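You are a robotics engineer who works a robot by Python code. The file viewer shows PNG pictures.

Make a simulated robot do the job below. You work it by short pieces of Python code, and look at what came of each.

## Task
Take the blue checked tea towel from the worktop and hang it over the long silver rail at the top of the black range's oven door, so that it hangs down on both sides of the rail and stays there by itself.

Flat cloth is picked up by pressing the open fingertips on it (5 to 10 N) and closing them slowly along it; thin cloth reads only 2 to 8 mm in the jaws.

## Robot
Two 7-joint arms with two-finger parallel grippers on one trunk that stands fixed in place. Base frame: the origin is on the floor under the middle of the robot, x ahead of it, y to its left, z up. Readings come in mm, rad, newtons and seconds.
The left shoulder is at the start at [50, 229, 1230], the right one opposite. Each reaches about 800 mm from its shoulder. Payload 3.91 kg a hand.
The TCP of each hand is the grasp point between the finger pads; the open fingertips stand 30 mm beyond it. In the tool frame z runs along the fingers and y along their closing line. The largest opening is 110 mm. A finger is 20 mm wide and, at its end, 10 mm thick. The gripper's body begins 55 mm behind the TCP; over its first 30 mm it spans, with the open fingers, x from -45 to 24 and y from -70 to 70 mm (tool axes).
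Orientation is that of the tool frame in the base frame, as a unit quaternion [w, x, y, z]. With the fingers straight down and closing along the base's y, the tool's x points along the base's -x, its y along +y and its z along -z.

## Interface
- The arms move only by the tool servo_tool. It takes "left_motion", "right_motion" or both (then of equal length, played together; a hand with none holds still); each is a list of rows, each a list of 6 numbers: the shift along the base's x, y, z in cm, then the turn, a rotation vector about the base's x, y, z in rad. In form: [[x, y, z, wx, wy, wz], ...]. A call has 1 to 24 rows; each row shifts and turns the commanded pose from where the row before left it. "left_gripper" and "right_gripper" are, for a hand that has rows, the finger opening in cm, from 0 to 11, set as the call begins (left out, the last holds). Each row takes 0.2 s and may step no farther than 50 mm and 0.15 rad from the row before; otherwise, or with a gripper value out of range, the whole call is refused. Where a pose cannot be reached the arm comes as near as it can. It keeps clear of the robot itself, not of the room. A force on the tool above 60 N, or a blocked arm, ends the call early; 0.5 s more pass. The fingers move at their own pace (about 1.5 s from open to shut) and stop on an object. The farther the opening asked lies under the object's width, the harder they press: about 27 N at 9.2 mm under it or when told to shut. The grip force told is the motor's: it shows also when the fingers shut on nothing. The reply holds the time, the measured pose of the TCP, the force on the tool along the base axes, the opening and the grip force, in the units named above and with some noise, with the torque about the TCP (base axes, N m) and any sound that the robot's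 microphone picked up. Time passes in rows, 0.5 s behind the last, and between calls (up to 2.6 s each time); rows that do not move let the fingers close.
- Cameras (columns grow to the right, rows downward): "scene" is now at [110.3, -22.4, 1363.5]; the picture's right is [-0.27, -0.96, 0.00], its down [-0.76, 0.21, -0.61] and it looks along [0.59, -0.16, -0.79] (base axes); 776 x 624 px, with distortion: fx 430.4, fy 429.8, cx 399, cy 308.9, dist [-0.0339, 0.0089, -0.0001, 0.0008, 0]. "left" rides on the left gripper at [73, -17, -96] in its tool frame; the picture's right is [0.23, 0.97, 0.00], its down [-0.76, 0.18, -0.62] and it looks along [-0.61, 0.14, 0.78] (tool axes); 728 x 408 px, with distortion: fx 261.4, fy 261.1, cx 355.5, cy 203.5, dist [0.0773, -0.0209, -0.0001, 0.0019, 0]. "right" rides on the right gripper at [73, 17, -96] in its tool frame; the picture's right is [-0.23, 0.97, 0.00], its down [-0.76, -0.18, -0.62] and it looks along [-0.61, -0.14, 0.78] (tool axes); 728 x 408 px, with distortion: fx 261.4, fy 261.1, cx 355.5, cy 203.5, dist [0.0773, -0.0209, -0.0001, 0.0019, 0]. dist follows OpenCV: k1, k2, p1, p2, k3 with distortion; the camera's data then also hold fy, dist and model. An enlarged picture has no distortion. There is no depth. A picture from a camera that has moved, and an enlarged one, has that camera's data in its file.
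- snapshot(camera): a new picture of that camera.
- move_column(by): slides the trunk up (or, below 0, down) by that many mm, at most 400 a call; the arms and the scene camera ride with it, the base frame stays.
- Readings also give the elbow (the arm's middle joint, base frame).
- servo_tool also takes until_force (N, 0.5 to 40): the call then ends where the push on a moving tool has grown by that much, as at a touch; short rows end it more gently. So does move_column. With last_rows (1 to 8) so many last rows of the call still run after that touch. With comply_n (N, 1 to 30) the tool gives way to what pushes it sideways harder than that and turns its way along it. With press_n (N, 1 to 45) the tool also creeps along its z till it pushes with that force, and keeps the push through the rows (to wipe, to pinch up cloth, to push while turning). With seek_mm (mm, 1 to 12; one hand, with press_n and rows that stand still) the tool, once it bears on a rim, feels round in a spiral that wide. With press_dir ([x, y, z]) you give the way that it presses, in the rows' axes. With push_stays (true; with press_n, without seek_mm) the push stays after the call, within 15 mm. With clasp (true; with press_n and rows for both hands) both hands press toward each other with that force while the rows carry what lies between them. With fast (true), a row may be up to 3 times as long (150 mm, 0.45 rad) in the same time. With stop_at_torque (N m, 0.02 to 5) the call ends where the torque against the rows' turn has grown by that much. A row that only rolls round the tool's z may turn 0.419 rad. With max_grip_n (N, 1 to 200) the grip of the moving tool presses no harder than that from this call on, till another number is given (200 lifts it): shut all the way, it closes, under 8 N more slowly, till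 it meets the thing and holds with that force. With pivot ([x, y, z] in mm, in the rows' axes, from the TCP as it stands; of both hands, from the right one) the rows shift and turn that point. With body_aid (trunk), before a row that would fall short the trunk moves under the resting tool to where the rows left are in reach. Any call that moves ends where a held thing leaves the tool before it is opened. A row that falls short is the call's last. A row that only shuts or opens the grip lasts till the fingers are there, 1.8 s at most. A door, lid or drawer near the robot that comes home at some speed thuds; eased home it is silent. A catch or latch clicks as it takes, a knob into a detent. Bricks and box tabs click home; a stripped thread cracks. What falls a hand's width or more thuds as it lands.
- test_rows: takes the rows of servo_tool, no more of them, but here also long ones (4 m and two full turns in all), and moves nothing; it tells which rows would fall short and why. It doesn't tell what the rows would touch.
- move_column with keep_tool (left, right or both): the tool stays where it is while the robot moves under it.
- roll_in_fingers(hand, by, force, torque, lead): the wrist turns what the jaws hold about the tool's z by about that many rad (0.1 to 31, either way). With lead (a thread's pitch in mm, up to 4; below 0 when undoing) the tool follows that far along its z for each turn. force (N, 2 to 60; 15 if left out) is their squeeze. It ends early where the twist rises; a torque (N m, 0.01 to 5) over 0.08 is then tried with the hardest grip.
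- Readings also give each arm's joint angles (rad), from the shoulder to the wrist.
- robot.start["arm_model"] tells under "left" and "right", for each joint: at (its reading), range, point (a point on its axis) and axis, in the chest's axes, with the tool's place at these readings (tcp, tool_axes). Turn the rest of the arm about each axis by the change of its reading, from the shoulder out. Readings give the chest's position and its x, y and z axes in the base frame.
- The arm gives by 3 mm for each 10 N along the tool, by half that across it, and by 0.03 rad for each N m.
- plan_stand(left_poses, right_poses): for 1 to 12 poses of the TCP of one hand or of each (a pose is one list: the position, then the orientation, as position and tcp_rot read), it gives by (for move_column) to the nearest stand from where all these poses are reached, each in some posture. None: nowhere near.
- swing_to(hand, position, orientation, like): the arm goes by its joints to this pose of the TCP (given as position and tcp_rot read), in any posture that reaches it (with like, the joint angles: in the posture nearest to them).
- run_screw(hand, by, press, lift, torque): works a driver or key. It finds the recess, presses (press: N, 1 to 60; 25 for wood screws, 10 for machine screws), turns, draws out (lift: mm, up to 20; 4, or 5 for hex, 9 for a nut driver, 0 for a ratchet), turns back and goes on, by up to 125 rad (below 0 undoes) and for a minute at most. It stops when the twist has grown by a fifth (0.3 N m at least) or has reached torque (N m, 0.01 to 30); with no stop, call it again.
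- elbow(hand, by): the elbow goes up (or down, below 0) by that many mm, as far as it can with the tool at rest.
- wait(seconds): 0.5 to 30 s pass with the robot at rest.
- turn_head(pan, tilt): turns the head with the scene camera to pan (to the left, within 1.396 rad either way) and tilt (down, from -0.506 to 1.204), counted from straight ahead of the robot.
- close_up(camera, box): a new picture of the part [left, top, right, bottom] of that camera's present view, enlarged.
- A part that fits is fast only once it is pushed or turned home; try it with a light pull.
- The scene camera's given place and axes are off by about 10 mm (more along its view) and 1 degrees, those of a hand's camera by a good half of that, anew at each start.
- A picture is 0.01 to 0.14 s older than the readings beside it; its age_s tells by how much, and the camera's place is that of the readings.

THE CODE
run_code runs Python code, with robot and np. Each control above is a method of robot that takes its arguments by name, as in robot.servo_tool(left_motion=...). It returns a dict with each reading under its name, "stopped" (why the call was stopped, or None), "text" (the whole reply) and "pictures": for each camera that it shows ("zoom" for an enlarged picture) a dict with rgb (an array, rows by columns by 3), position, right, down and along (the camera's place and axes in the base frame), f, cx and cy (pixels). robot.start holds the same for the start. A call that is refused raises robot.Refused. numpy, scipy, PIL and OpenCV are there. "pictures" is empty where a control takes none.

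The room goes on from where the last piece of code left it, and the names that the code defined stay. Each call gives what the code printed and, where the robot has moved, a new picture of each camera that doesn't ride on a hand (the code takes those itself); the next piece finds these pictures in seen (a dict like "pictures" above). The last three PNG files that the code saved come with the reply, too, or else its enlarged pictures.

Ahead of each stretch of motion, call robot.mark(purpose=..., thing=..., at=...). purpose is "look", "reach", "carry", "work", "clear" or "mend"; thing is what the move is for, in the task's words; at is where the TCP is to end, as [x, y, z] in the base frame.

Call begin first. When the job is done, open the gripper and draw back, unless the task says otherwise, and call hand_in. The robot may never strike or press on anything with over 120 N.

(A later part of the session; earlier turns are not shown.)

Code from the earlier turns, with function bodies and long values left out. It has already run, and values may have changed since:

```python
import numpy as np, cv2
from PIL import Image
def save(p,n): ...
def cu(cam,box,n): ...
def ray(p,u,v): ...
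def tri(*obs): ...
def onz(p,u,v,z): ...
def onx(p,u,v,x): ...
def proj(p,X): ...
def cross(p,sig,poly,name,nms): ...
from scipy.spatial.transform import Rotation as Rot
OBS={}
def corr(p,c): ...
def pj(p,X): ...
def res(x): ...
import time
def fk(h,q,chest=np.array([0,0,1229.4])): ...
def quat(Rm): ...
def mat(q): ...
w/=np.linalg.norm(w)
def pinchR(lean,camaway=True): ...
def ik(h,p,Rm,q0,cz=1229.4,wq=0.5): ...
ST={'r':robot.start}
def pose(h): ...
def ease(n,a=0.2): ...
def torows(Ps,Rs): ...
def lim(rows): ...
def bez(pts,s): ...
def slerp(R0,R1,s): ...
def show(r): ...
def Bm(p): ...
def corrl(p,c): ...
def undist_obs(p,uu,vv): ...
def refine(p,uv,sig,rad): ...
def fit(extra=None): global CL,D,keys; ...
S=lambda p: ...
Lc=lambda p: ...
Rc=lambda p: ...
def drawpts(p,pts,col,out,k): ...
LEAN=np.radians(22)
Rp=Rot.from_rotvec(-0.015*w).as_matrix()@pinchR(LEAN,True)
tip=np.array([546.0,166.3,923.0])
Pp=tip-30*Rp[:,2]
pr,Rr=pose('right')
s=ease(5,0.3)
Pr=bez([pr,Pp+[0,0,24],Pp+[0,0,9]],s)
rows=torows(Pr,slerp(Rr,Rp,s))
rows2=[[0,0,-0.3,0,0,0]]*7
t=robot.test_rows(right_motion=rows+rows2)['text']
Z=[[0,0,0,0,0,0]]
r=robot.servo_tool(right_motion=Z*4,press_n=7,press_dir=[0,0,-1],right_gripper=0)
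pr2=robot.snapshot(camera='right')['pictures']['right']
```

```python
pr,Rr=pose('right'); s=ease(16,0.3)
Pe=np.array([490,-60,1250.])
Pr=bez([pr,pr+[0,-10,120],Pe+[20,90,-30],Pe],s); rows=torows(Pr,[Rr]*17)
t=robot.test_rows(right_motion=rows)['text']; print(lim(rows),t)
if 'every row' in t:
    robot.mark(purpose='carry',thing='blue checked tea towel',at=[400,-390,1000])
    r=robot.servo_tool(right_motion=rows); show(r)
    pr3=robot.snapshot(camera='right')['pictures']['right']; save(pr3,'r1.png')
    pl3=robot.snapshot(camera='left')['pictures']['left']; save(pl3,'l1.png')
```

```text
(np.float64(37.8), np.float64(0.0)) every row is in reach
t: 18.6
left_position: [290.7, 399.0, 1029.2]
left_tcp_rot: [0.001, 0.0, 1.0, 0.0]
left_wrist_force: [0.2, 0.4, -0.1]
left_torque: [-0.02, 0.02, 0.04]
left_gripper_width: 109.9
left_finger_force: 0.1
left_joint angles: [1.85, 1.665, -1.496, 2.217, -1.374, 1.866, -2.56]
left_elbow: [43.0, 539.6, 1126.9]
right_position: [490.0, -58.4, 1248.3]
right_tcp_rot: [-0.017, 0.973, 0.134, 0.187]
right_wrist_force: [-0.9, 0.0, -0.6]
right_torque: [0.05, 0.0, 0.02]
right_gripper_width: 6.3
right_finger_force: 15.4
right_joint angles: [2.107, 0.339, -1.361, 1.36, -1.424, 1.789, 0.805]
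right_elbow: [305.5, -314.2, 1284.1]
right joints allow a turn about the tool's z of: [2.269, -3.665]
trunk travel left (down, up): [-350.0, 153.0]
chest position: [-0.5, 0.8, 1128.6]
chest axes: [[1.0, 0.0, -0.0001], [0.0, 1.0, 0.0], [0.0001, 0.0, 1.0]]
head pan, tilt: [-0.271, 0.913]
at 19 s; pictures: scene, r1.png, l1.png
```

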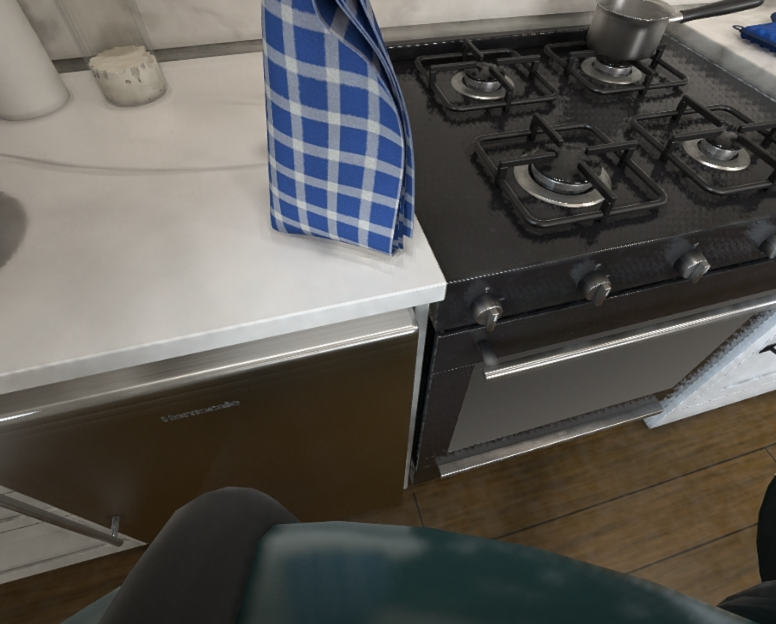

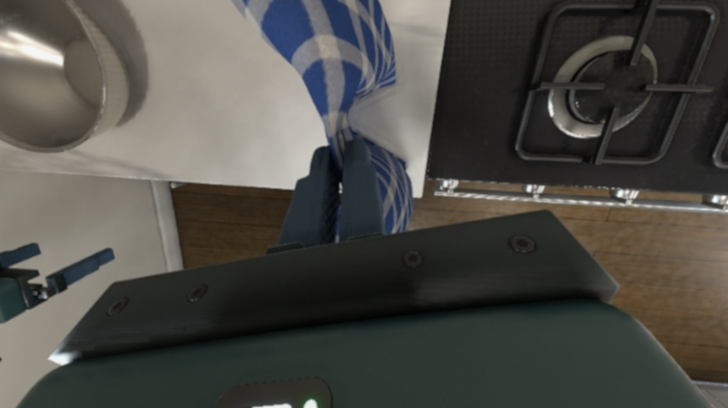

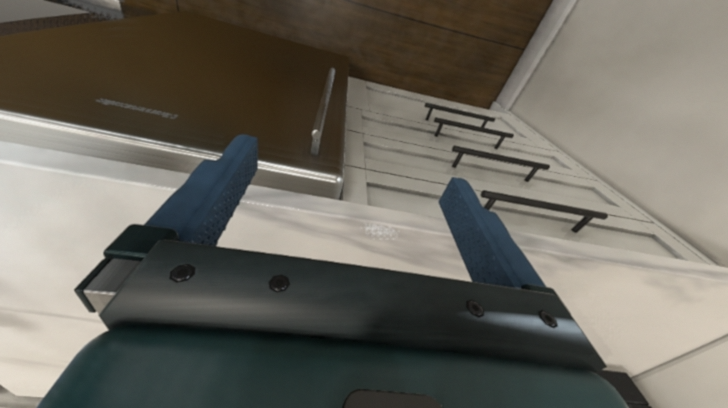

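```python
sc3=seen['scene']
z3=cu('scene',[210,0,470,280],'z.png')
z3b=cu('scene',[255,170,435,280],'z2.png')
z3r=cu('right',[200,0,480,240],'z3.png')
```

```text
z.png (628, 776, 3) {'position': array([ 110.3,  -22.4, 1262.6]), 'right': array([-0.267, -0.964,  0.   ]), 'down': array([-0.762,  0.211, -0.612]), 'along': array([ 0.59 , -0.163, -0.791]), 'f': 942.8, 'cx': 520.7, 'cy': 691.7, 'age_s': 0.02}
z2.png (628, 776, 3) {'position': array([ 110.3,  -22.4, 1262.6]), 'right': array([-0.267, -0.964,  0.   ]), 'down': array([-0.762,  0.211, -0.612]), 'along': array([ 0.59 , -0.163, -0.791]), 'f': 1843.2, 'cx': 621.4, 'cy': 676.2, 'age_s': 0.02}
z3.png (409, 728, 3) {'position': array([ 524.7,  -64.9, 1363.7]), 'right': array([ 0.056, -0.996, -0.067]), 'down': array([-0.952, -0.074,  0.296]), 'along': array([-0.3  ,  0.047, -0.953]), 'f': 458.7, 'cx': 390.4, 'cy': 344.6, 'age_s': 0.018}
at 19 s; pictures: z.png, z2.png, z3.png
```

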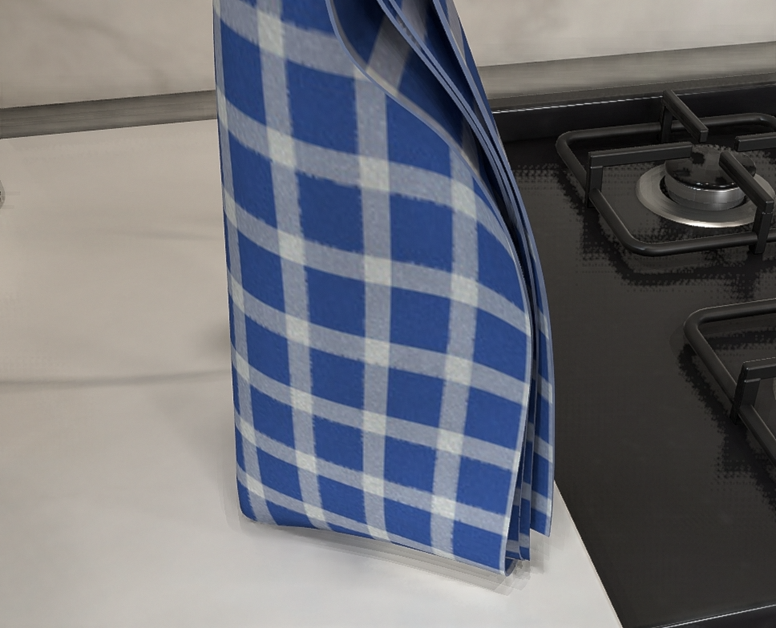

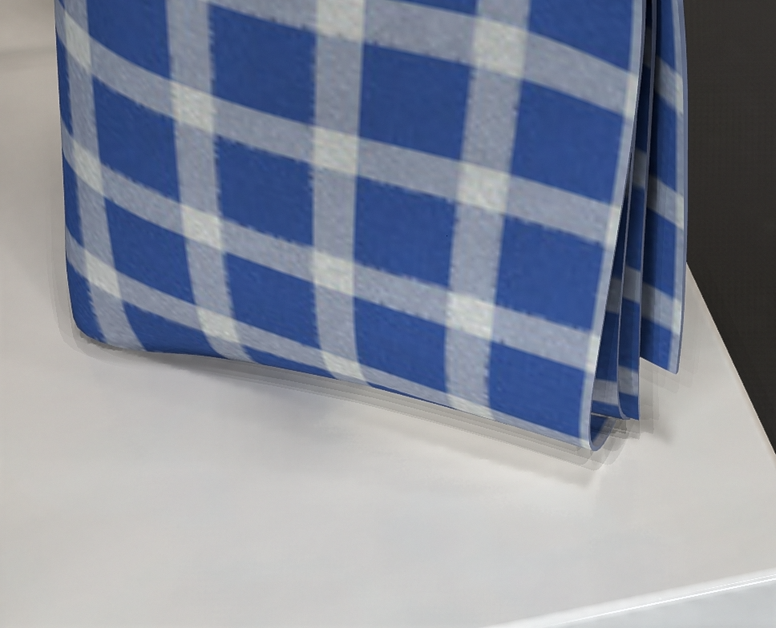

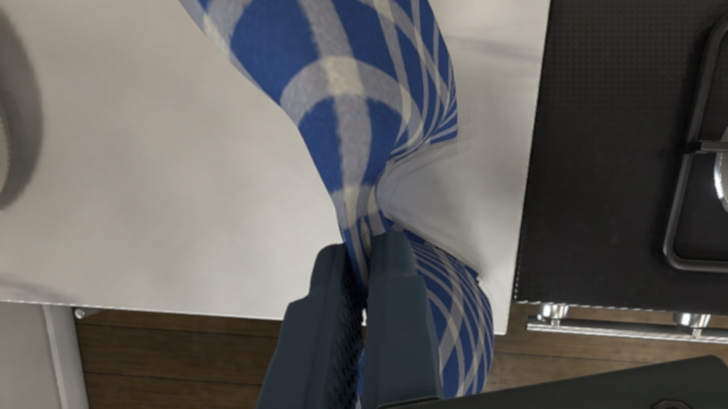

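```python
print([onz(Rc(z3r),*uv,920) for uv in [(457,138),(400,158),(378,195),(400,235),(478,278)]])
print([onz(S(z3b),*uv,920) for uv in [(80,335),(300,368),(592,448),(638,415),(677,372)]])
pr,Rr=pose('right'); s=ease(9,0.4)
Pe=np.array([440,-170,1300.])
Pr=bez([pr,pr+[0,-15,50],Pe],s); rows=torows(Pr,[Rr]*10)
t=robot.test_rows(right_motion=rows)['text']; print(lim(rows),t)
if 'every row' in t:
    robot.mark(purpose='carry',thing='blue checked tea towel',at=[400,-390,1000])
    r=robot.servo_tool(right_motion=rows); ST['r']=r; print(r['right_position'],r['right_wrist_force'],r['right_gripper_width'],r['right_finger_force'],r['right_joint angles'],r['stopped'])
    pr4=robot.snapshot(camera='right')['pictures']['right']; save(pr4,'r1.png')
    z4r=cu('right',[200,0,480,240],'z3.png')
    z4=cu('scene',[330,0,620,260],'z.png')
```

```text
[array([572.9, -96.9, 920. ]), array([554.2, -47.7, 920. ]), array([521.6, -29.3, 920. ]), array([486.9, -51.7, 920. ]), array([ 451.2, -128.8,  920. ])]
[array([521.1,   4.7, 920. ]), array([494.1, -49.7, 920. ]), array([ 446.5, -116.4,  920. ]), array([ 455.1, -131. ,  920. ]), array([ 468. , -145.4,  920. ])]
(np.float64(28.6), np.float64(0.0)) every row is in reach
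[438.7, -171.1, 1299.7] [0.7, -0.1, -0.3] 6.3 16.1 [2.339, 0.649, -1.492, 1.504, -1.208, 1.833, 0.677] None
z3.png (409, 728, 3) {'position': array([ 475.5, -176.9, 1415.2]), 'right': array([ 0.058, -0.996, -0.069]), 'down': array([-0.953, -0.076,  0.293]), 'along': array([-0.297,  0.048, -0.954]), 'f': 458.7, 'cx': 390.4, 'cy': 344.6, 'age_s': 0.037}
z.png (628, 776, 3) {'position': array([ 110.3,  -22.5, 1264.6]), 'right': array([-0.267, -0.964,  0.   ]), 'down': array([-0.762,  0.211, -0.612]), 'along': array([ 0.59 , -0.163, -0.791]), 'f': 1014.0, 'cx': 205.3, 'cy': 744.0, 'age_s': 0.04}
at 23 s; pictures: scene, r1.png, z3.png, z.png
```

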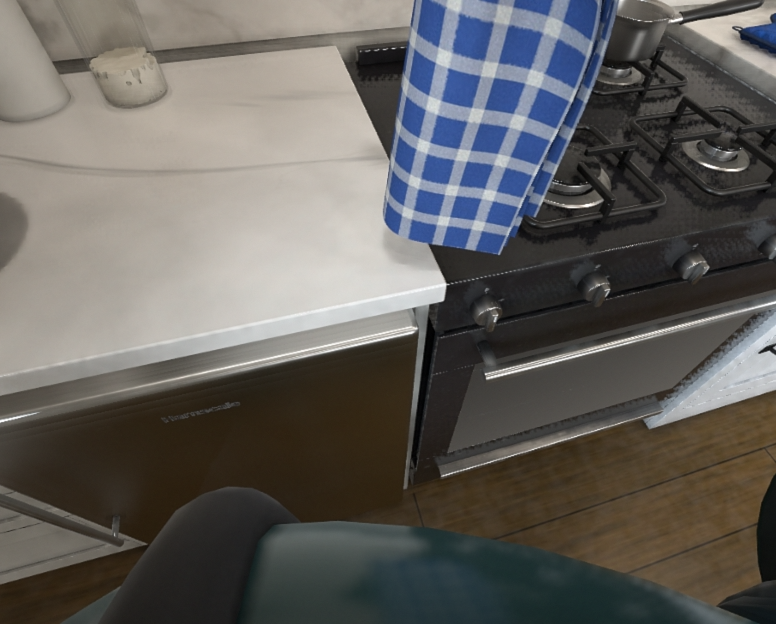

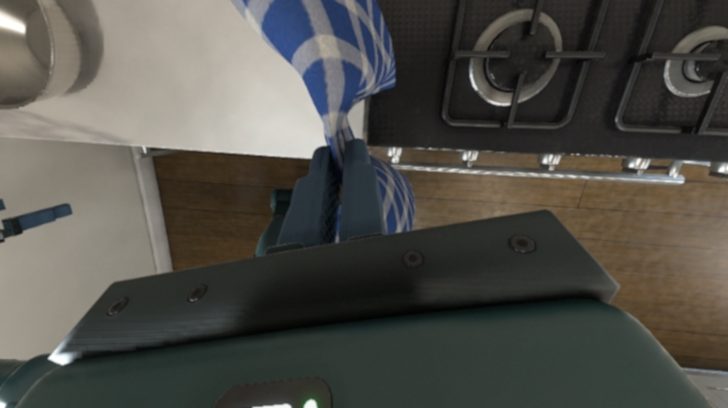

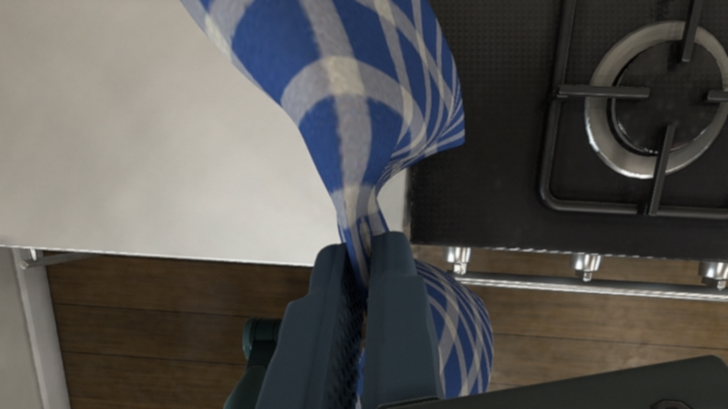

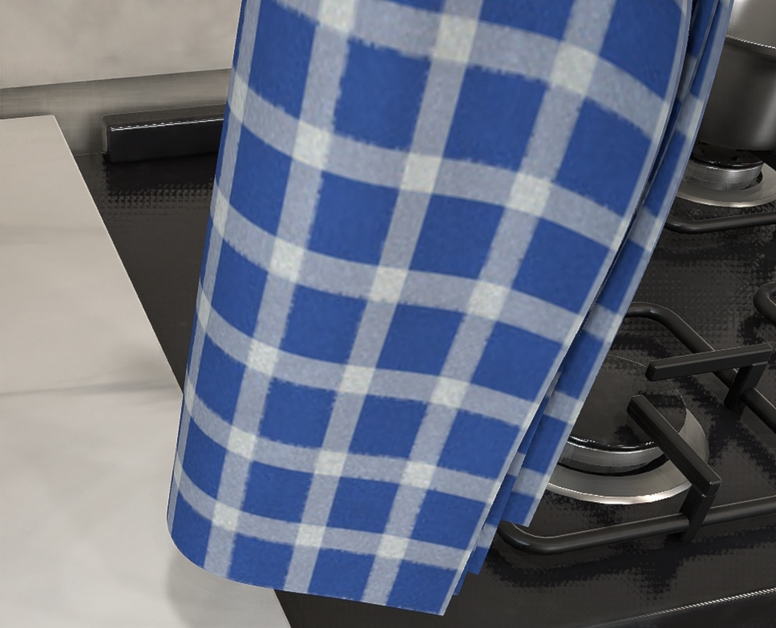

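```python
sc4=seen['scene']
z4k=cu('right',[370,125,570,205],'z.png')
z4m=cu('right',[530,125,728,205],'z2.png')
z4s=cu('scene',[540,220,776,380],'z3.png')
```

```text
z.png (409, 728, 3) {'position': array([ 475.5, -176.9, 1415.2]), 'right': array([ 0.058, -0.996, -0.069]), 'down': array([-0.953, -0.076,  0.293]), 'along': array([-0.297,  0.048, -0.954]), 'f': 996.1, 'cx': -54.8, 'cy': 350.2, 'age_s': 0.037}
z2.png (409, 728, 3) {'position': array([ 475.5, -176.9, 1415.2]), 'right': array([ 0.058, -0.996, -0.069]), 'down': array([-0.953, -0.076,  0.293]), 'along': array([-0.297,  0.048, -0.954]), 'f': 1074.8, 'cx': -691.7, 'cy': 357.2, 'age_s': 0.037}
z3.png (628, 776, 3) {'position': array([ 110.3,  -22.5, 1264.6]), 'right': array([-0.267, -0.964,  0.   ]), 'down': array([-0.762,  0.211, -0.612]), 'along': array([ 0.59 , -0.163, -0.791]), 'f': 1372.9, 'cx': -451.3, 'cy': 343.1, 'age_s': 0.04}
at 23 s; pictures: z.png, z2.png, z3.png
```

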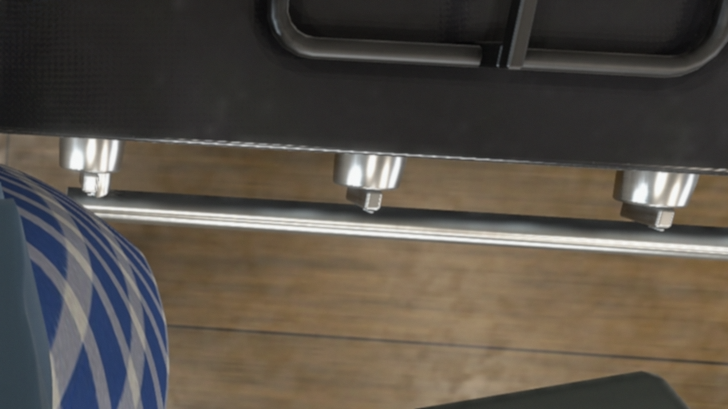

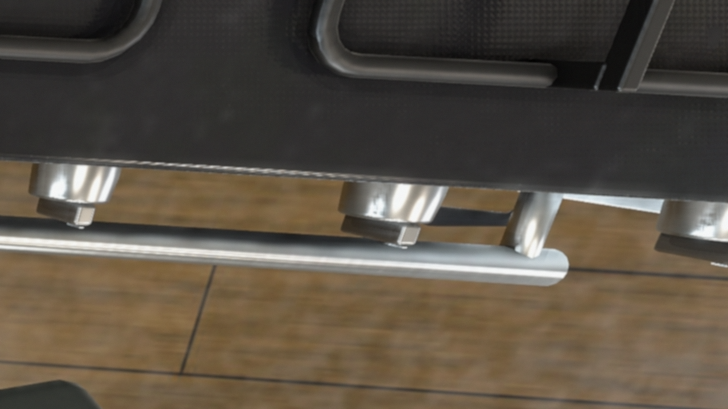

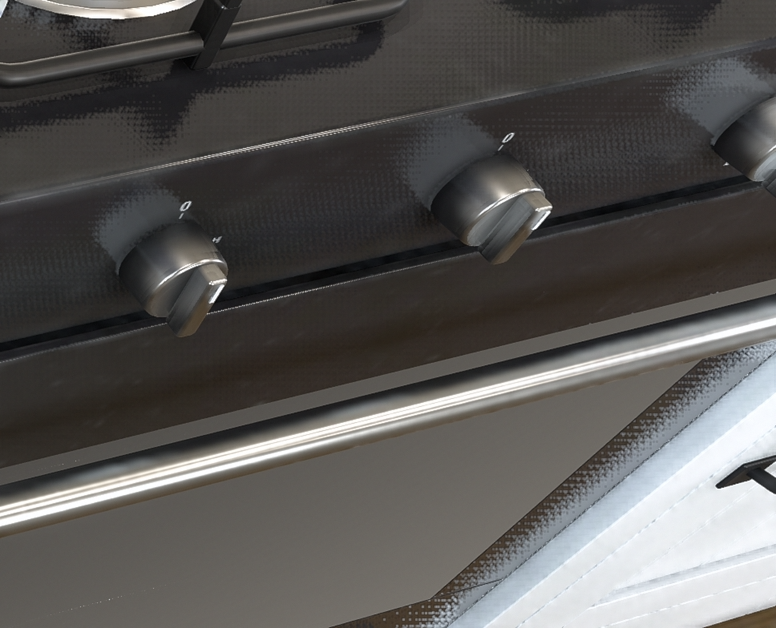

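```python
OBS['railR']+=[('r',z4m,562,268)]
OBS['k1']+=[('r',z4k,92,195)]
OBS['k2']+=[('r',z4k,369,211),('s',z4s,215,294)]
OBS['k3']+=[('r',z4k,658,229),('r',z4m,77,227),('s',z4s,540,221)]
OBS['k4']+=[('r',z4m,397,246)]
fit(lambda Dd,zm:[(zm-922.5)/1.5])
def plane(p,a,b):
    o,d1=ray(p,*a); _,d2=ray(p,*b); n=np.cross(d1,d2); return o,n/np.linalg.norm(n)
def line2(A,B,ys=(-300,-450,-600)):
    return [np.linalg.solve(np.array([A[1],B[1],[0,1,0]]),np.array([A[0]@A[1],B[0]@B[1],y])).round(1) for y in ys]
print('top edge',line2(plane(S(z4s),(0,203),(776,40)),plane(Rc(z4k),(150,141),(720,171))))
print('rail',line2(plane(S(z4s),(0,511),(776,320)),plane(Rc(z4k),(130,207),(720,242))))
print('rail dia',np.linalg.norm(onz(Rc(z4k),430,208,742)-onz(Rc(z4k),428,242,742)))
print('knob base y',onz(Rc(z4k),335,160,830),onz(Rc(z4k),403,163,830),'body front',onz(Rc(z4k),368,189,848))
print('grate front',line2(plane(S(z4s),(10,75),(390,10)),plane(Rc(z4k),(310,47),(680,66))))
print('hem',[onz(Rc(z4r),*uv,955) for uv in [(464,143),(410,163),(378,195)]],[onz(S(z4),*uv,955) for uv in [(168,525),(200,572),(300,592),(443,614),(478,573),(528,525)]])
```

```text
[[ 1.42  -9.49  14.125 -0.001  0.017 -0.007]
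 [-1.029 -2.98  -5.563  0.002  0.006  0.007]
 [ 8.137  3.408 -0.499 -0.006 -0.007  0.006]] 0.749004798698008
('g', 0, 0) [468.8 144.1 924.8]
('g', 1, 0) [477.9 112.2 922.2]
('g', 4, 0) [502.5  12.7 923.2]
('g', 8, 0) [ 542.  -118.4  923.4]
('g', 0, 2) [533.3 159.7 926.6]
('g', 1, 2) [543.2 128.  922.3]
('g', 4, 2) [568.3  29.5 922.3]
('g', 8, 2) [607.8 -99.7 922.4]
('g', 0, 4) [598.5 178.1 925. ]
('g', 1, 4) [608.5 146.2 922. ]
('g', 4, 4) [633.6  47.7 923. ]
('g', 8, 4) [674.  -83.5 922.4]
railL [ 366.2 -223.6  743.6]
railR [ 365.8 -883.   743.3]
k1 [ 389.1 -230.9  841.9]
k1o [ 422.6 -230.5  857.7]
k2 [ 389.1 -386.7  841.8]
k3 [ 389.4 -542.9  842.1]
k3o [ 422.9 -543.7  857.6]
k4 [ 390.1 -699.1  842.2]
door [ 418.9 -174.9  778.7]
glass [ 417.4 -243.4  680.5]
cc [ 398.9 -163.9  913.4]
postL [ 415.6 -243.9  740.8]
postR [ 417.7 -869.1  732.2]
lowL [ 393.2 -231.4  181.4]
hand1 [  455.7 -1246.6   429.3]
hand2 [ 396.1 -996.2  429.2]
k2o [ 422.5 -387.2  857.6]
top edge [array([ 424.6, -300. ,  881.8]), array([ 425.4, -450. ,  881.6]), array([ 426.2, -600. ,  881.4])]
rail [array([ 367.4, -300. ,  740.9]), array([ 367.6, -450. ,  739.2]), array([ 367.7, -600. ,  737.6])]
rail dia 22.712551595978823
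knob base y [ 415.1 -366.6  830. ] [ 415.6 -404.3  830. ] body front [ 402.1 -381.4  848. ]
grate front [array([ 474.9, -300. ,  897.3]), array([ 475.2, -450. ,  893.9]), array([ 475.4, -600. ,  890.6])]
hem [array([ 524.5, -216.3,  955. ]), array([ 505.1, -167.9,  955. ]), array([ 475.2, -139. ,  955. ])] [array([ 475.4, -114.9,  955. ]), array([ 441.9, -120.6,  955. ]), array([ 419. , -158.9,  955. ]), array([ 391. , -213.2,  955. ]), array([ 410.4, -238.5,  955. ]), array([ 434. , -274.7,  955. ])]
at 23 s; pictures: none, as the robot has not moved
```

```python
import scipy.sparse as sp
from scipy.linalg import solveh_banded
class Cloth:
    def __init__(s,lg=20,h=12,W=216,Ln=312,mu=0.4,shear=0.1):
        s.nu=int(round(W/h))+1; s.nv=int(round(Ln/h))+1; s.h=h; s.mu=mu
        nu,nv=s.nu,s.nv; s.n=nu*nv; I=np.arange(s.n).reshape(nv,nu); s.I=I
        s.uv=np.stack(np.meshgrid((np.arange(nu)-(nu-1)/2)*h,np.arange(nv)*h),-1).reshape(-1,2)
        m=np.ones((nv,nu)); m[0]*=.5; m[-1]*=.5; m[:,0]*=.5; m[:,-1]*=.5; s.m=m.ravel()*h*h
        Y=6e8; E=[(I[:,:-1],I[:,1:],h,Y),(I[:-1],I[1:],h,Y),(I[:-1,:-1],I[1:,1:],h*2**.5,Y*shear),(I[:-1,1:],I[1:,:-1],h*2**.5,Y*shear)]
        s.a=np.concatenate([e[0].ravel() for e in E]); s.b=np.concatenate([e[1].ravel() for e in E])
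        s.l0=np.concatenate([np.full(e[0].size,e[2]) for e in E]); s.k=np.concatenate([np.full(e[0].size,e[3]) for e in E])
        B=9810*lg**3
        def op(idx,co):
            n=idx[0].size; return sp.csr_matrix((np.concatenate([np.full(n,c) for c in co]),(np.tile(np.arange(n),len(co)),np.concatenate([i.ravel() for i in idx]))),shape=(n,s.n))
        Duu=op([I[:,:-2],I[:,1:-1],I[:,2:]],[1,-2,1]); Dvv=op([I[:-2],I[1:-1],I[2:]],[1,-2,1]); Duv=op([I[:-1,:-1],I[:-1,1:],I[1:,:-1],I[1:,1:]],[1,-1,-1,1])
        s.Q=(B/h**2*(Duu.T@Duu+Dvv.T@Dvv+2*Duv.T@Duv)).tocsr()
        s.bw=3*2*nu+2; Q3=sp.kron(s.Q,sp.eye(3)).tocoo(); k=Q3.row>=Q3.col
        s.Qb=np.zeros((s.bw+1,3*s.n)); np.add.at(s.Qb,(Q3.row[k]-Q3.col[k],Q3.col[k]),Q3.data[k])
        def bi(r,c):
            R_=(3*r[:,None,None]+np.arange(3)[None,:,None])+0*np.arange(3)[None,None,:]; C_=(3*c[:,None,None]+np.arange(3)[None,None,:])+0*R_
            return (R_-C_)*3*s.n+C_,R_>=C_
        s.iba,_=bi(s.b,s.a); s.idg,s.mdg=bi(np.arange(s.n),np.arange(s.n))
        s.pin=np.nonzero((np.abs(s.uv[:,0])<=12.1)&(s.uv[:,1]<=12.1))[0]; s.v=np.zeros((s.n,3)); s.obst=True
    def sdf(s,x):
        def box(c,hs):
            q=np.abs(x-c)-hs; o=np.maximum(q,0); d=np.linalg.norm(o,axis=1); ins=d==0
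            n=o/np.maximum(d,1e-9)[:,None]; n[ins]=np.eye(3)[q[ins].argmax(1)]
            return d+np.minimum(q.max(1),0),n*np.sign(x-c+1e-9)
        out=[box(np.array([725,-550,482.]),np.array([300,1000,398.])),box(np.array([440,-550,580.]),np.array([20,1000,197.]))]
        out=[(d-5,n) for d,n in out]
        r=(x-[367,0,742])*[1,0,1]; d=np.linalg.norm(r,axis=1); out.append((d-14,r/d[:,None]))
        ky=np.array([-231,-387,-543,-699.]); yk=ky[np.abs(x[:,1:2]-ky).argmin(1)]
        r=np.stack([0*yk,x[:,1]-yk,x[:,2]-831],1); rr=np.linalg.norm(r,axis=1)+1e-9
        q=np.stack([rr-16,405-x[:,0]],1); o=np.maximum(q,0); d=np.linalg.norm(o,axis=1); ins=d==0
        n2=o/np.maximum(d,1e-9)[:,None]; n2[ins]=np.eye(2)[q[ins].argmax(1)]
        out.append((d+np.minimum(q.max(1),0)-6,n2[:,:1]*r/rr[:,None]+n2[:,1:]*np.array([-1,0,0])))
        d,n=box(np.stack([0*yk+408,yk,0*yk+831],1),np.array([14,1.5,13])); out.append((d-7.5,n))
        return out
    def step(s,tgt,dt=0.04,damp=3.0,its=8):
        x0=s.x.copy(); xt=x0+dt*s.v/(1+damp*dt)+dt*dt*np.array([0,0,-9810.]); mm=s.m/dt**2; kc=2e7; kp=2e9
        fr=[]
        if s.obst:
            for d,n in s.sdf(x0):
                i=np.nonzero(d<0)[0]
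                if len(i): fr.append((i,n[i],-kc*d[i]*s.mu))
        eps=0.1
        def ev(x,H=False):
            e=x[s.b]-x[s.a]; l=np.linalg.norm(e,axis=1); Qx=s.Q@x; dp=x[s.pin]-tgt
            En=.5*np.sum(mm[:,None]*(x-xt)**2)+.5*np.sum(s.k*(l-s.l0)**2)+.5*np.sum(x*Qx)+.5*kp*np.sum(dp**2)
            if H:
                t=e/l[:,None]; f=(s.k*(l-s.l0))[:,None]*t; g=mm[:,None]*(x-xt)+Qx; np.add.at(g,s.b,f); np.add.at(g,s.a,-f); g[s.pin]+=kp*dp
                tt=t[:,:,None]*t[:,None,:]; K=s.k[:,None,None]*(tt+np.maximum(1-s.l0/l,0)[:,None,None]*(np.eye(3)-tt))
                Dg=mm[:,None,None]*np.eye(3); np.add.at(Dg,s.a,K); np.add.at(Dg,s.b,K); Dg[s.pin]+=kp*np.eye(3)
            if s.obst:
                for d,n in s.sdf(x):
                    i=np.nonzero(d<0)[0]; En+=.5*kc*np.sum(d[i]**2)
                    if H: g[i]+=kc*d[i,None]*n[i]; Dg[i]+=kc*n[i,:,None]*n[i,None,:]
            for i,n,F in fr:
                dx=x[i]-x0[i]; dx=dx-n*np.sum(dx*n,1)[:,None]; a=np.sqrt(np.sum(dx**2,1)+eps**2); En+=np.sum(F*a)
                if H: g[i]+=(F/a)[:,None]*dx; Dg[i]+=(F/a)[:,None,None]*(np.eye(3)-n[:,:,None]*n[:,None,:])
            if not H: return En
            ab=s.Qb+np.bincount(np.r_[s.iba.ravel(),s.idg[s.mdg]],np.r_[-K.ravel(),Dg[s.mdg]],s.Qb.size).reshape(s.Qb.shape)
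            return En,g,ab
        x=x0+0.7*dt*s.v
        for it in range(its):
            En,g,ab=ev(x,True); dx=-solveh_banded(ab,g.ravel(),lower=True,check_finite=False).reshape(-1,3)
            al=min(1,6/np.abs(dx).max())
            while ev(x+al*dx)>En and al>1e-3: al*=.5
            x=x+al*dx
            if np.abs(dx).max()<0.03: break
        s.v=(x-x0)/dt; s.x=x
    def tg(s,tip,tilt=0,roll=0):
        Rm=Rot.from_rotvec([0,-tilt,0]).as_matrix()@Rot.from_rotvec([roll,0,0]).as_matrix(); uv=s.uv[s.pin]
        return np.array(tip)+np.stack([0*uv[:,0],uv[:,0],12-uv[:,1]],1)@Rm.T
    def init(s,tip,sign):
        a,b=s.uv.T; ang=0.6*np.minimum(b/60,1)
        s.x=np.array(tip)+np.stack([sign*(np.abs(a)-50)*np.sin(ang),a*np.cos(ang),12-b],1); s.v*=0
    def go(s,A,Bq,n):
        for t in ease(n,0.25)[1:]:
            c=np.array(A)*(1-t)+np.array(Bq)*t; s.step(s.tg(c[:3],*c[3:]))
def draw(frames,name):
    ims=[]
    for x,I in frames:
        im=np.full((760,300,3),255,np.uint8); k=1.0
        f=lambda p:(int((p[0]-240)*k),int((1130-p[2])*k)); g=lambda p:(int((p[0]-240)*k),int(660+(-p[1]+x[:,1].mean())*0.8))
        cv2.polylines(im,[np.array([f((540,0,882)),f((425,0,882)),f((423,0,779)),f((418,0,779)),f((418,0,570))])],False,(0,0,0),1)
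        cv2.rectangle(im,f((389,0,850)),f((423,0,812)),(150,150,150),1); cv2.circle(im,f((367,0,742)),11,(0,0,0),1)
        for j,col in ((0,(255,0,0)),(I.shape[1]//4,(255,170,0)),(I.shape[1]//2,(0,0,255)),(3*I.shape[1]//4,(0,200,200)),(-1,(0,160,0))): cv2.polylines(im,[np.array([f(p) for p in x[I[:,j]]])],False,col,1)
        cv2.polylines(im,[np.array([f(p) for p in x[I[0]]])],False,(120,0,120),1)
        for xx in (356,378,418): cv2.line(im,(xx-240,570),(xx-240,750),(0,0,0),1)
        cv2.polylines(im,[np.array([g(p) for p in x[I[-1]]])],False,(0,0,255),2); cv2.polylines(im,[np.array([g(p) for p in x[I[I.shape[0]//2]]])],False,(255,150,150),1)
        ims.append(im)
    Image.fromarray(np.concatenate(ims,1)).save(name)
t0=time.time(); fr_=[]
for lg in (14,18,23,28):
    c=Cloth(lg=lg); c.obst=False; c.init([340,-387,1080],-1)
    for i in range(45): c.step(c.tg([340,-387,1080]),dt=0.06,damp=5)
    hem=c.x[c.I[-1]]; print(lg,np.ptp(hem,axis=0).round(),np.abs(c.v).max().round(1),time.time()-t0); fr_.append((c.x.copy(),c.I))
draw(fr_,'a.png')
```

```text
14 [92. 54. 18.] 0.5 0.68235182762146
18 [88. 84. 17.] 0.2 1.319944143295288
23 [ 77. 126.  16.] 0.2 1.9578304290771484
28 [ 62. 167.  10.] 0.1 2.404493808746338
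at 23 s; pictures: a.png
```

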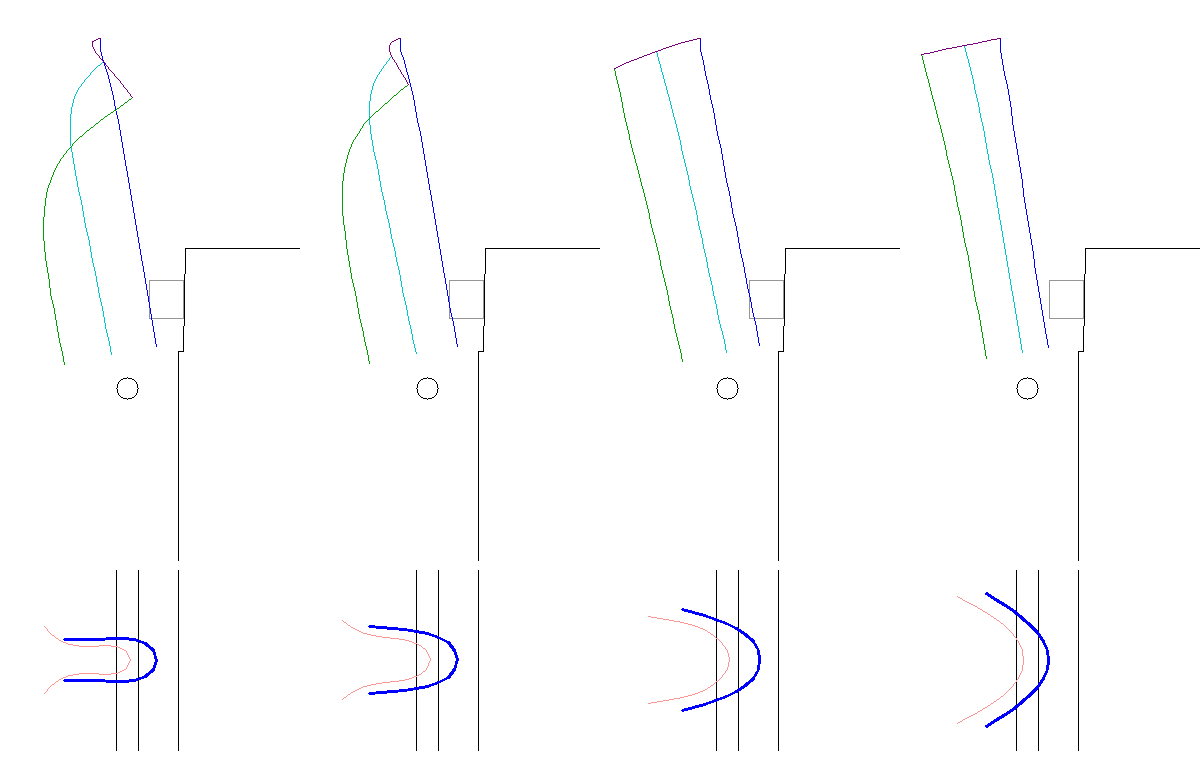

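```python
def arc(a,Rr=195): a=np.radians(a); return 425+Rr*np.sin(a),882+Rr*np.cos(a)
def trial(lg,y,sign,way,name=None,mu=0.4,keep=None):
    c=Cloth(lg=lg,mu=mu); c.obst=False; A=[way[0][0],y,way[0][1],way[0][2],0]; c.init(A[:3],sign)
    for i in range(40): c.step(c.tg(A[:3],*A[3:]),dt=0.06,damp=5)
    c.obst=True; fr=[]
    for x,z,tl in way[1:]:
        Bq=[x,y,z,tl,0]; n=int(max(12,np.linalg.norm(np.subtract(Bq,A)[:3])/3,abs(Bq[3]-A[3])/0.03)); c.go(A,Bq,n); c.go(Bq,Bq,6); A=Bq
        hem=c.x[c.I[-1]]; print('  tip',round(x),round(z),round(tl,2),'hem x',hem[[0,4,9,14,18],0].round(),'z',hem[[0,9,18],2].round()); fr.append((c.x.copy(),c.I))
    if name: draw([fr[i] for i in keep] if keep else fr,name)
    return c,fr
way=[(310,1077,0),(425,1077,0),(*arc(15),0),(*arc(30),0),(*arc(45),-0.2),(*arc(60),-0.4),(*arc(75),-0.5)]
t0=time.time()
print('knob'); trial(19,-387,-1,way,'a.png'); print('between'); trial(19,-465,-1,way,'b.png'); print('S2'); trial(19,-387,1,way,'c.png'); print(time.time()-t0)
```

```text
knob
  tip 425 1077 0 hem x [415. 406. 377. 406. 415.] z [772. 780. 772.]
  tip 475 1070 0 hem x [405. 393. 371. 393. 405.] z [777. 788. 777.]
  tip 522 1051 0 hem x [394. 385. 370. 385. 394.] z [782. 792. 782.]
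  tip 563 1020 -0.2 hem x [408. 395. 374. 395. 408.] z [781. 794. 781.]
  tip 594 980 -0.4 hem x [409. 395. 374. 395. 409.] z [781. 795. 781.]
  tip 613 932 -0.5 hem x [408. 395. 374. 395. 408.] z [782. 795. 782.]
between
  tip 425 1077 0 hem x [374. 410. 415. 410. 374.] z [775. 776. 775.]
  tip 475 1070 0 hem x [372. 388. 405. 388. 372.] z [785. 778. 785.]
  tip 522 1051 0 hem x [371. 378. 386. 378. 371.] z [792. 784. 792.]
  tip 563 1020 -0.2 hem x [377. 377. 380. 377. 377.] z [793. 790. 793.]
  tip 594 980 -0.4 hem x [377. 378. 382. 378. 377.] z [794. 790. 794.]
  tip 613 932 -0.5 hem x [377. 379. 383. 379. 377.] z [794. 790. 794.]
S2
  tip 425 1077 0 hem x [413. 385. 343. 385. 413.] z [767. 787. 767.]
  tip 475 1070 0 hem x [410. 387. 349. 387. 410.] z [772. 796. 772.]
  tip 522 1051 0 hem x [401. 389. 364. 389. 401.] z [781. 795. 781.]
  tip 563 1020 -0.2 hem x [394. 384. 366. 384. 394.] z [785. 796. 785.]
  tip 594 980 -0.4 hem x [413. 398. 376. 398. 413.] z [782. 794. 782.]
  tip 613 932 -0.5 hem x [408. 395. 374. 395. 408.] z [782. 795. 782.]
19.77291464805603
at 23 s; pictures: a.png, b.png, c.png
```

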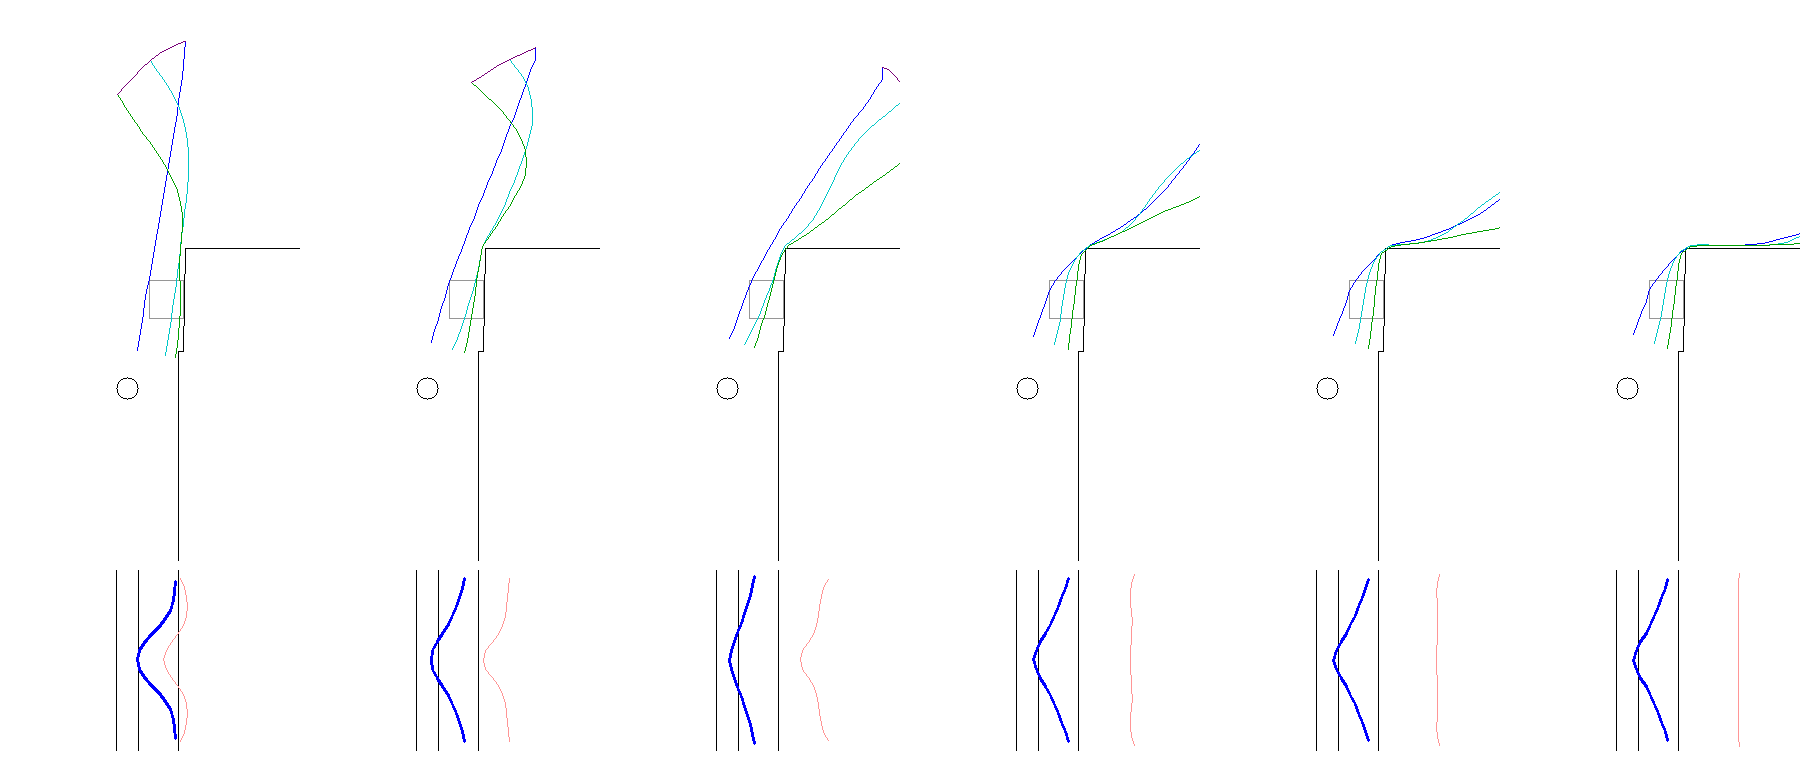

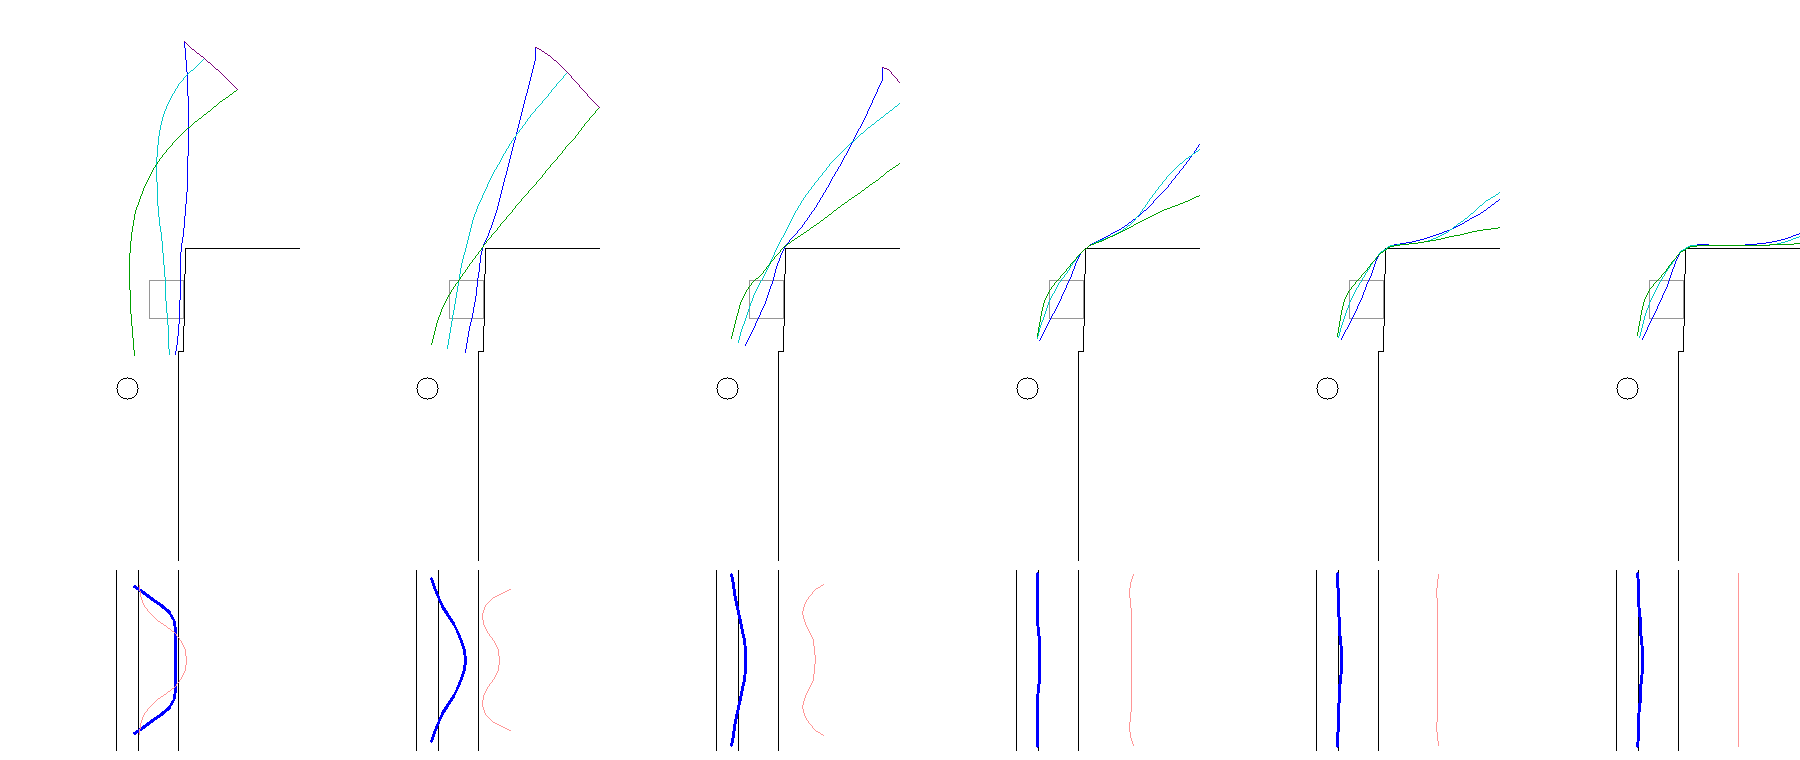

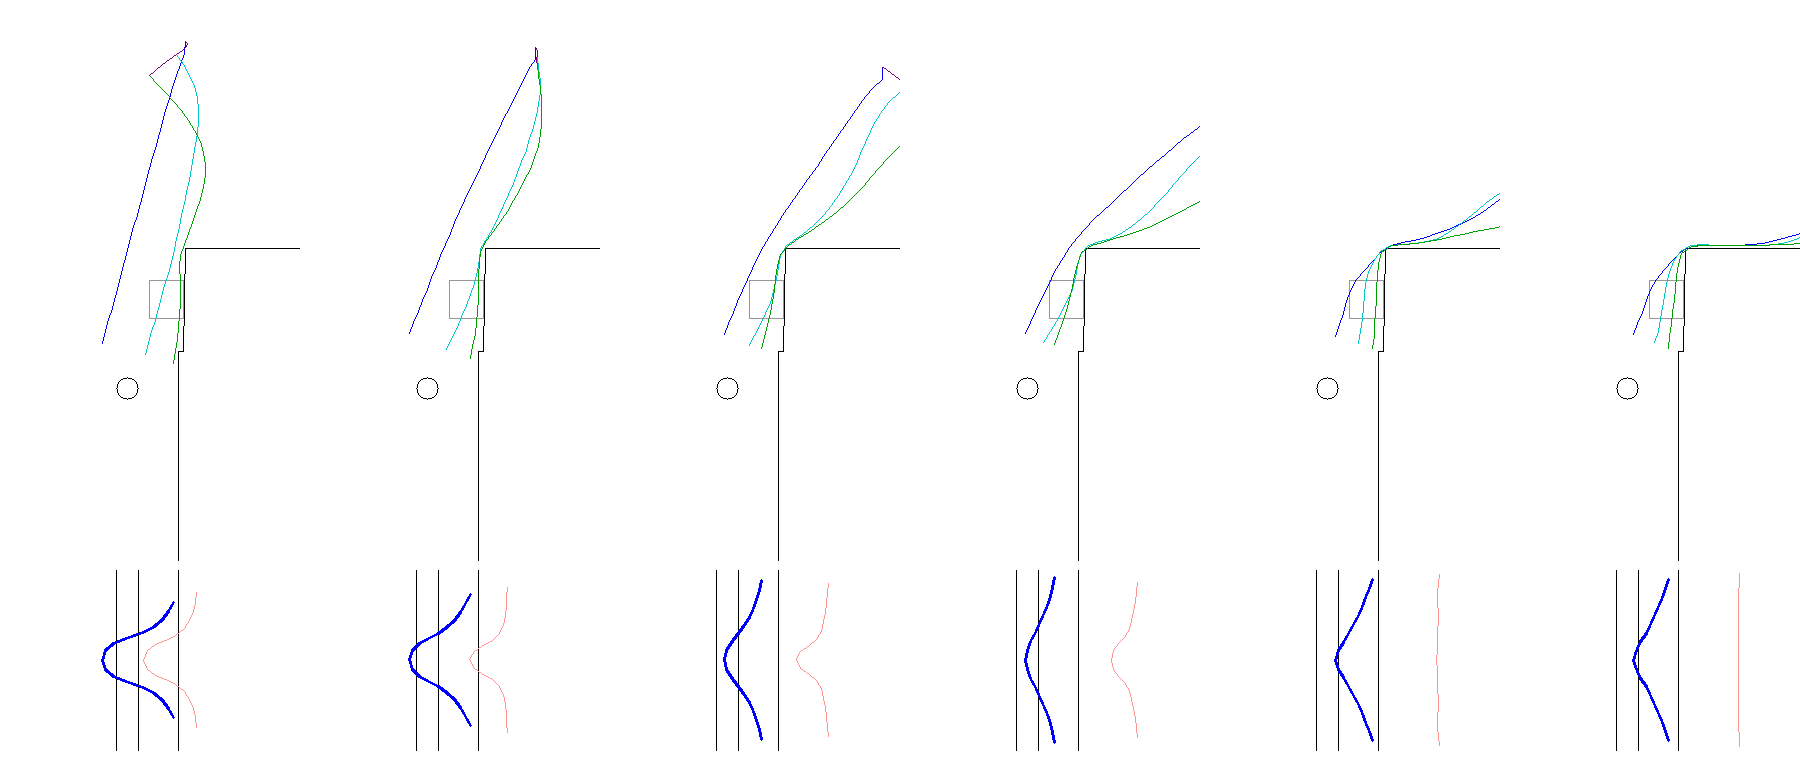

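```python
t0=time.time()
way=[(310,1072,0),(365,1072,0),(380,1072,0),(395,1072,0),(410,1072,0),(425,1072,0),(440,1072,0),(405,1072,0)]
for lg,y,nm in ((19,-387,'a.png'),(24,-387,'b.png'),(16,-387,None),(19,-405,None),(19,-465,'c.png'),(24,-465,None)):
    print(lg,y); trial(lg,y,-1,way,nm,keep=[1,2,3,4,5,6])
print(time.time()-t0)
```

```text
19 -387
  tip 365 1072 0 hem x [328. 372. 396. 372. 328.] z [763. 772. 763.]
  tip 380 1072 0 hem x [338. 379. 393. 379. 338.] z [766. 771. 766.]
  tip 395 1072 0 hem x [373. 386. 388. 386. 373.] z [770. 771. 770.]
  tip 410 1072 0 hem x [413. 383. 352. 383. 413.] z [765. 776. 765.]
  tip 425 1072 0 hem x [414. 391. 358. 391. 414.] z [766. 778. 766.]
  tip 440 1072 0 hem x [415. 402. 376. 402. 415.] z [769. 777. 769.]
  tip 405 1072 0 hem x [410. 378. 348. 378. 410.] z [765. 776. 765.]
24 -387
  tip 365 1072 0 hem x [352. 382. 395. 382. 352.] z [767. 772. 767.]
  tip 380 1072 0 hem x [371. 390. 388. 390. 371.] z [769. 770. 769.]
  tip 395 1072 0 hem x [400. 394. 381. 394. 400.] z [769. 771. 769.]
  tip 410 1072 0 hem x [415. 398. 379. 398. 415.] z [768. 772. 768.]
  tip 425 1072 0 hem x [414. 395. 377. 395. 414.] z [768. 774. 768.]
  tip 440 1072 0 hem x [413. 396. 376. 396. 413.] z [770. 777. 770.]
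  tip 405 1072 0 hem x [407. 376. 351. 376. 407.] z [765. 775. 765.]
16 -387
  tip 365 1072 0 hem x [322. 369. 396. 369. 322.] z [761. 772. 761.]
  tip 380 1072 0 hem x [332. 379. 387. 379. 332.] z [763. 771. 763.]
  tip 395 1072 0 hem x [356. 397. 379. 397. 356.] z [765. 773. 765.]
  tip 410 1072 0 hem x [386. 403. 374. 403. 386.] z [767. 776. 767.]
  tip 425 1072 0 hem x [415. 404. 378. 404. 415.] z [769. 774. 769.]
  tip 440 1072 0 hem x [415. 406. 376. 406. 415.] z [769. 777. 769.]
  tip 405 1072 0 hem x [410. 379. 348. 379. 410.] z [765. 776. 765.]
19 -405
  tip 365 1072 0 hem x [344. 389. 409. 361. 317.] z [760. 774. 761.]
  tip 380 1072 0 hem x [355. 400. 409. 360. 326.] z [762. 772. 765.]
  tip 395 1072 0 hem x [378. 415. 410. 366. 362.] z [765. 771. 765.]
  tip 410 1072 0 hem x [399. 415. 402. 371. 393.] z [769. 771. 765.]
  tip 425 1072 0 hem x [413. 415. 394. 376. 402.] z [769. 772. 766.]
  tip 440 1072 0 hem x [415. 415. 390. 377. 404.] z [770. 775. 768.]
  tip 405 1072 0 hem x [413. 415. 383. 360. 391.] z [766. 772. 764.]
19 -465
  tip 365 1072 0 hem x [336. 382. 415. 382. 336.] z [760. 775. 760.]
  tip 380 1072 0 hem x [344. 390. 415. 390. 344.] z [761. 773. 761.]
  tip 395 1072 0 hem x [354. 400. 415. 400. 354.] z [763. 771. 763.]
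  tip 410 1072 0 hem x [366. 407. 415. 407. 366.] z [767. 771. 767.]
  tip 425 1072 0 hem x [379. 397. 415. 397. 379.] z [771. 771. 771.]
  tip 440 1072 0 hem x [377. 393. 414. 393. 377.] z [774. 772. 774.]
  tip 405 1072 0 hem x [387. 379. 394. 379. 387.] z [770. 771. 770.]
24 -465
  tip 365 1072 0 hem x [352. 390. 415. 390. 352.] z [763. 774. 763.]
  tip 380 1072 0 hem x [361. 399. 415. 399. 361.] z [764. 772. 764.]
  tip 395 1072 0 hem x [379. 410. 415. 410. 379.] z [767. 771. 767.]
  tip 410 1072 0 hem x [378. 410. 415. 410. 378.] z [768. 770. 768.]
  tip 425 1072 0 hem x [374. 406. 415. 406. 374.] z [770. 770. 770.]
  tip 440 1072 0 hem x [369. 398. 415. 398. 369.] z [775. 771. 775.]
  tip 405 1072 0 hem x [378. 410. 415. 410. 378.] z [767. 770. 767.]
34.291242837905884
at 23 s; pictures: a.png, b.png, c.png
```

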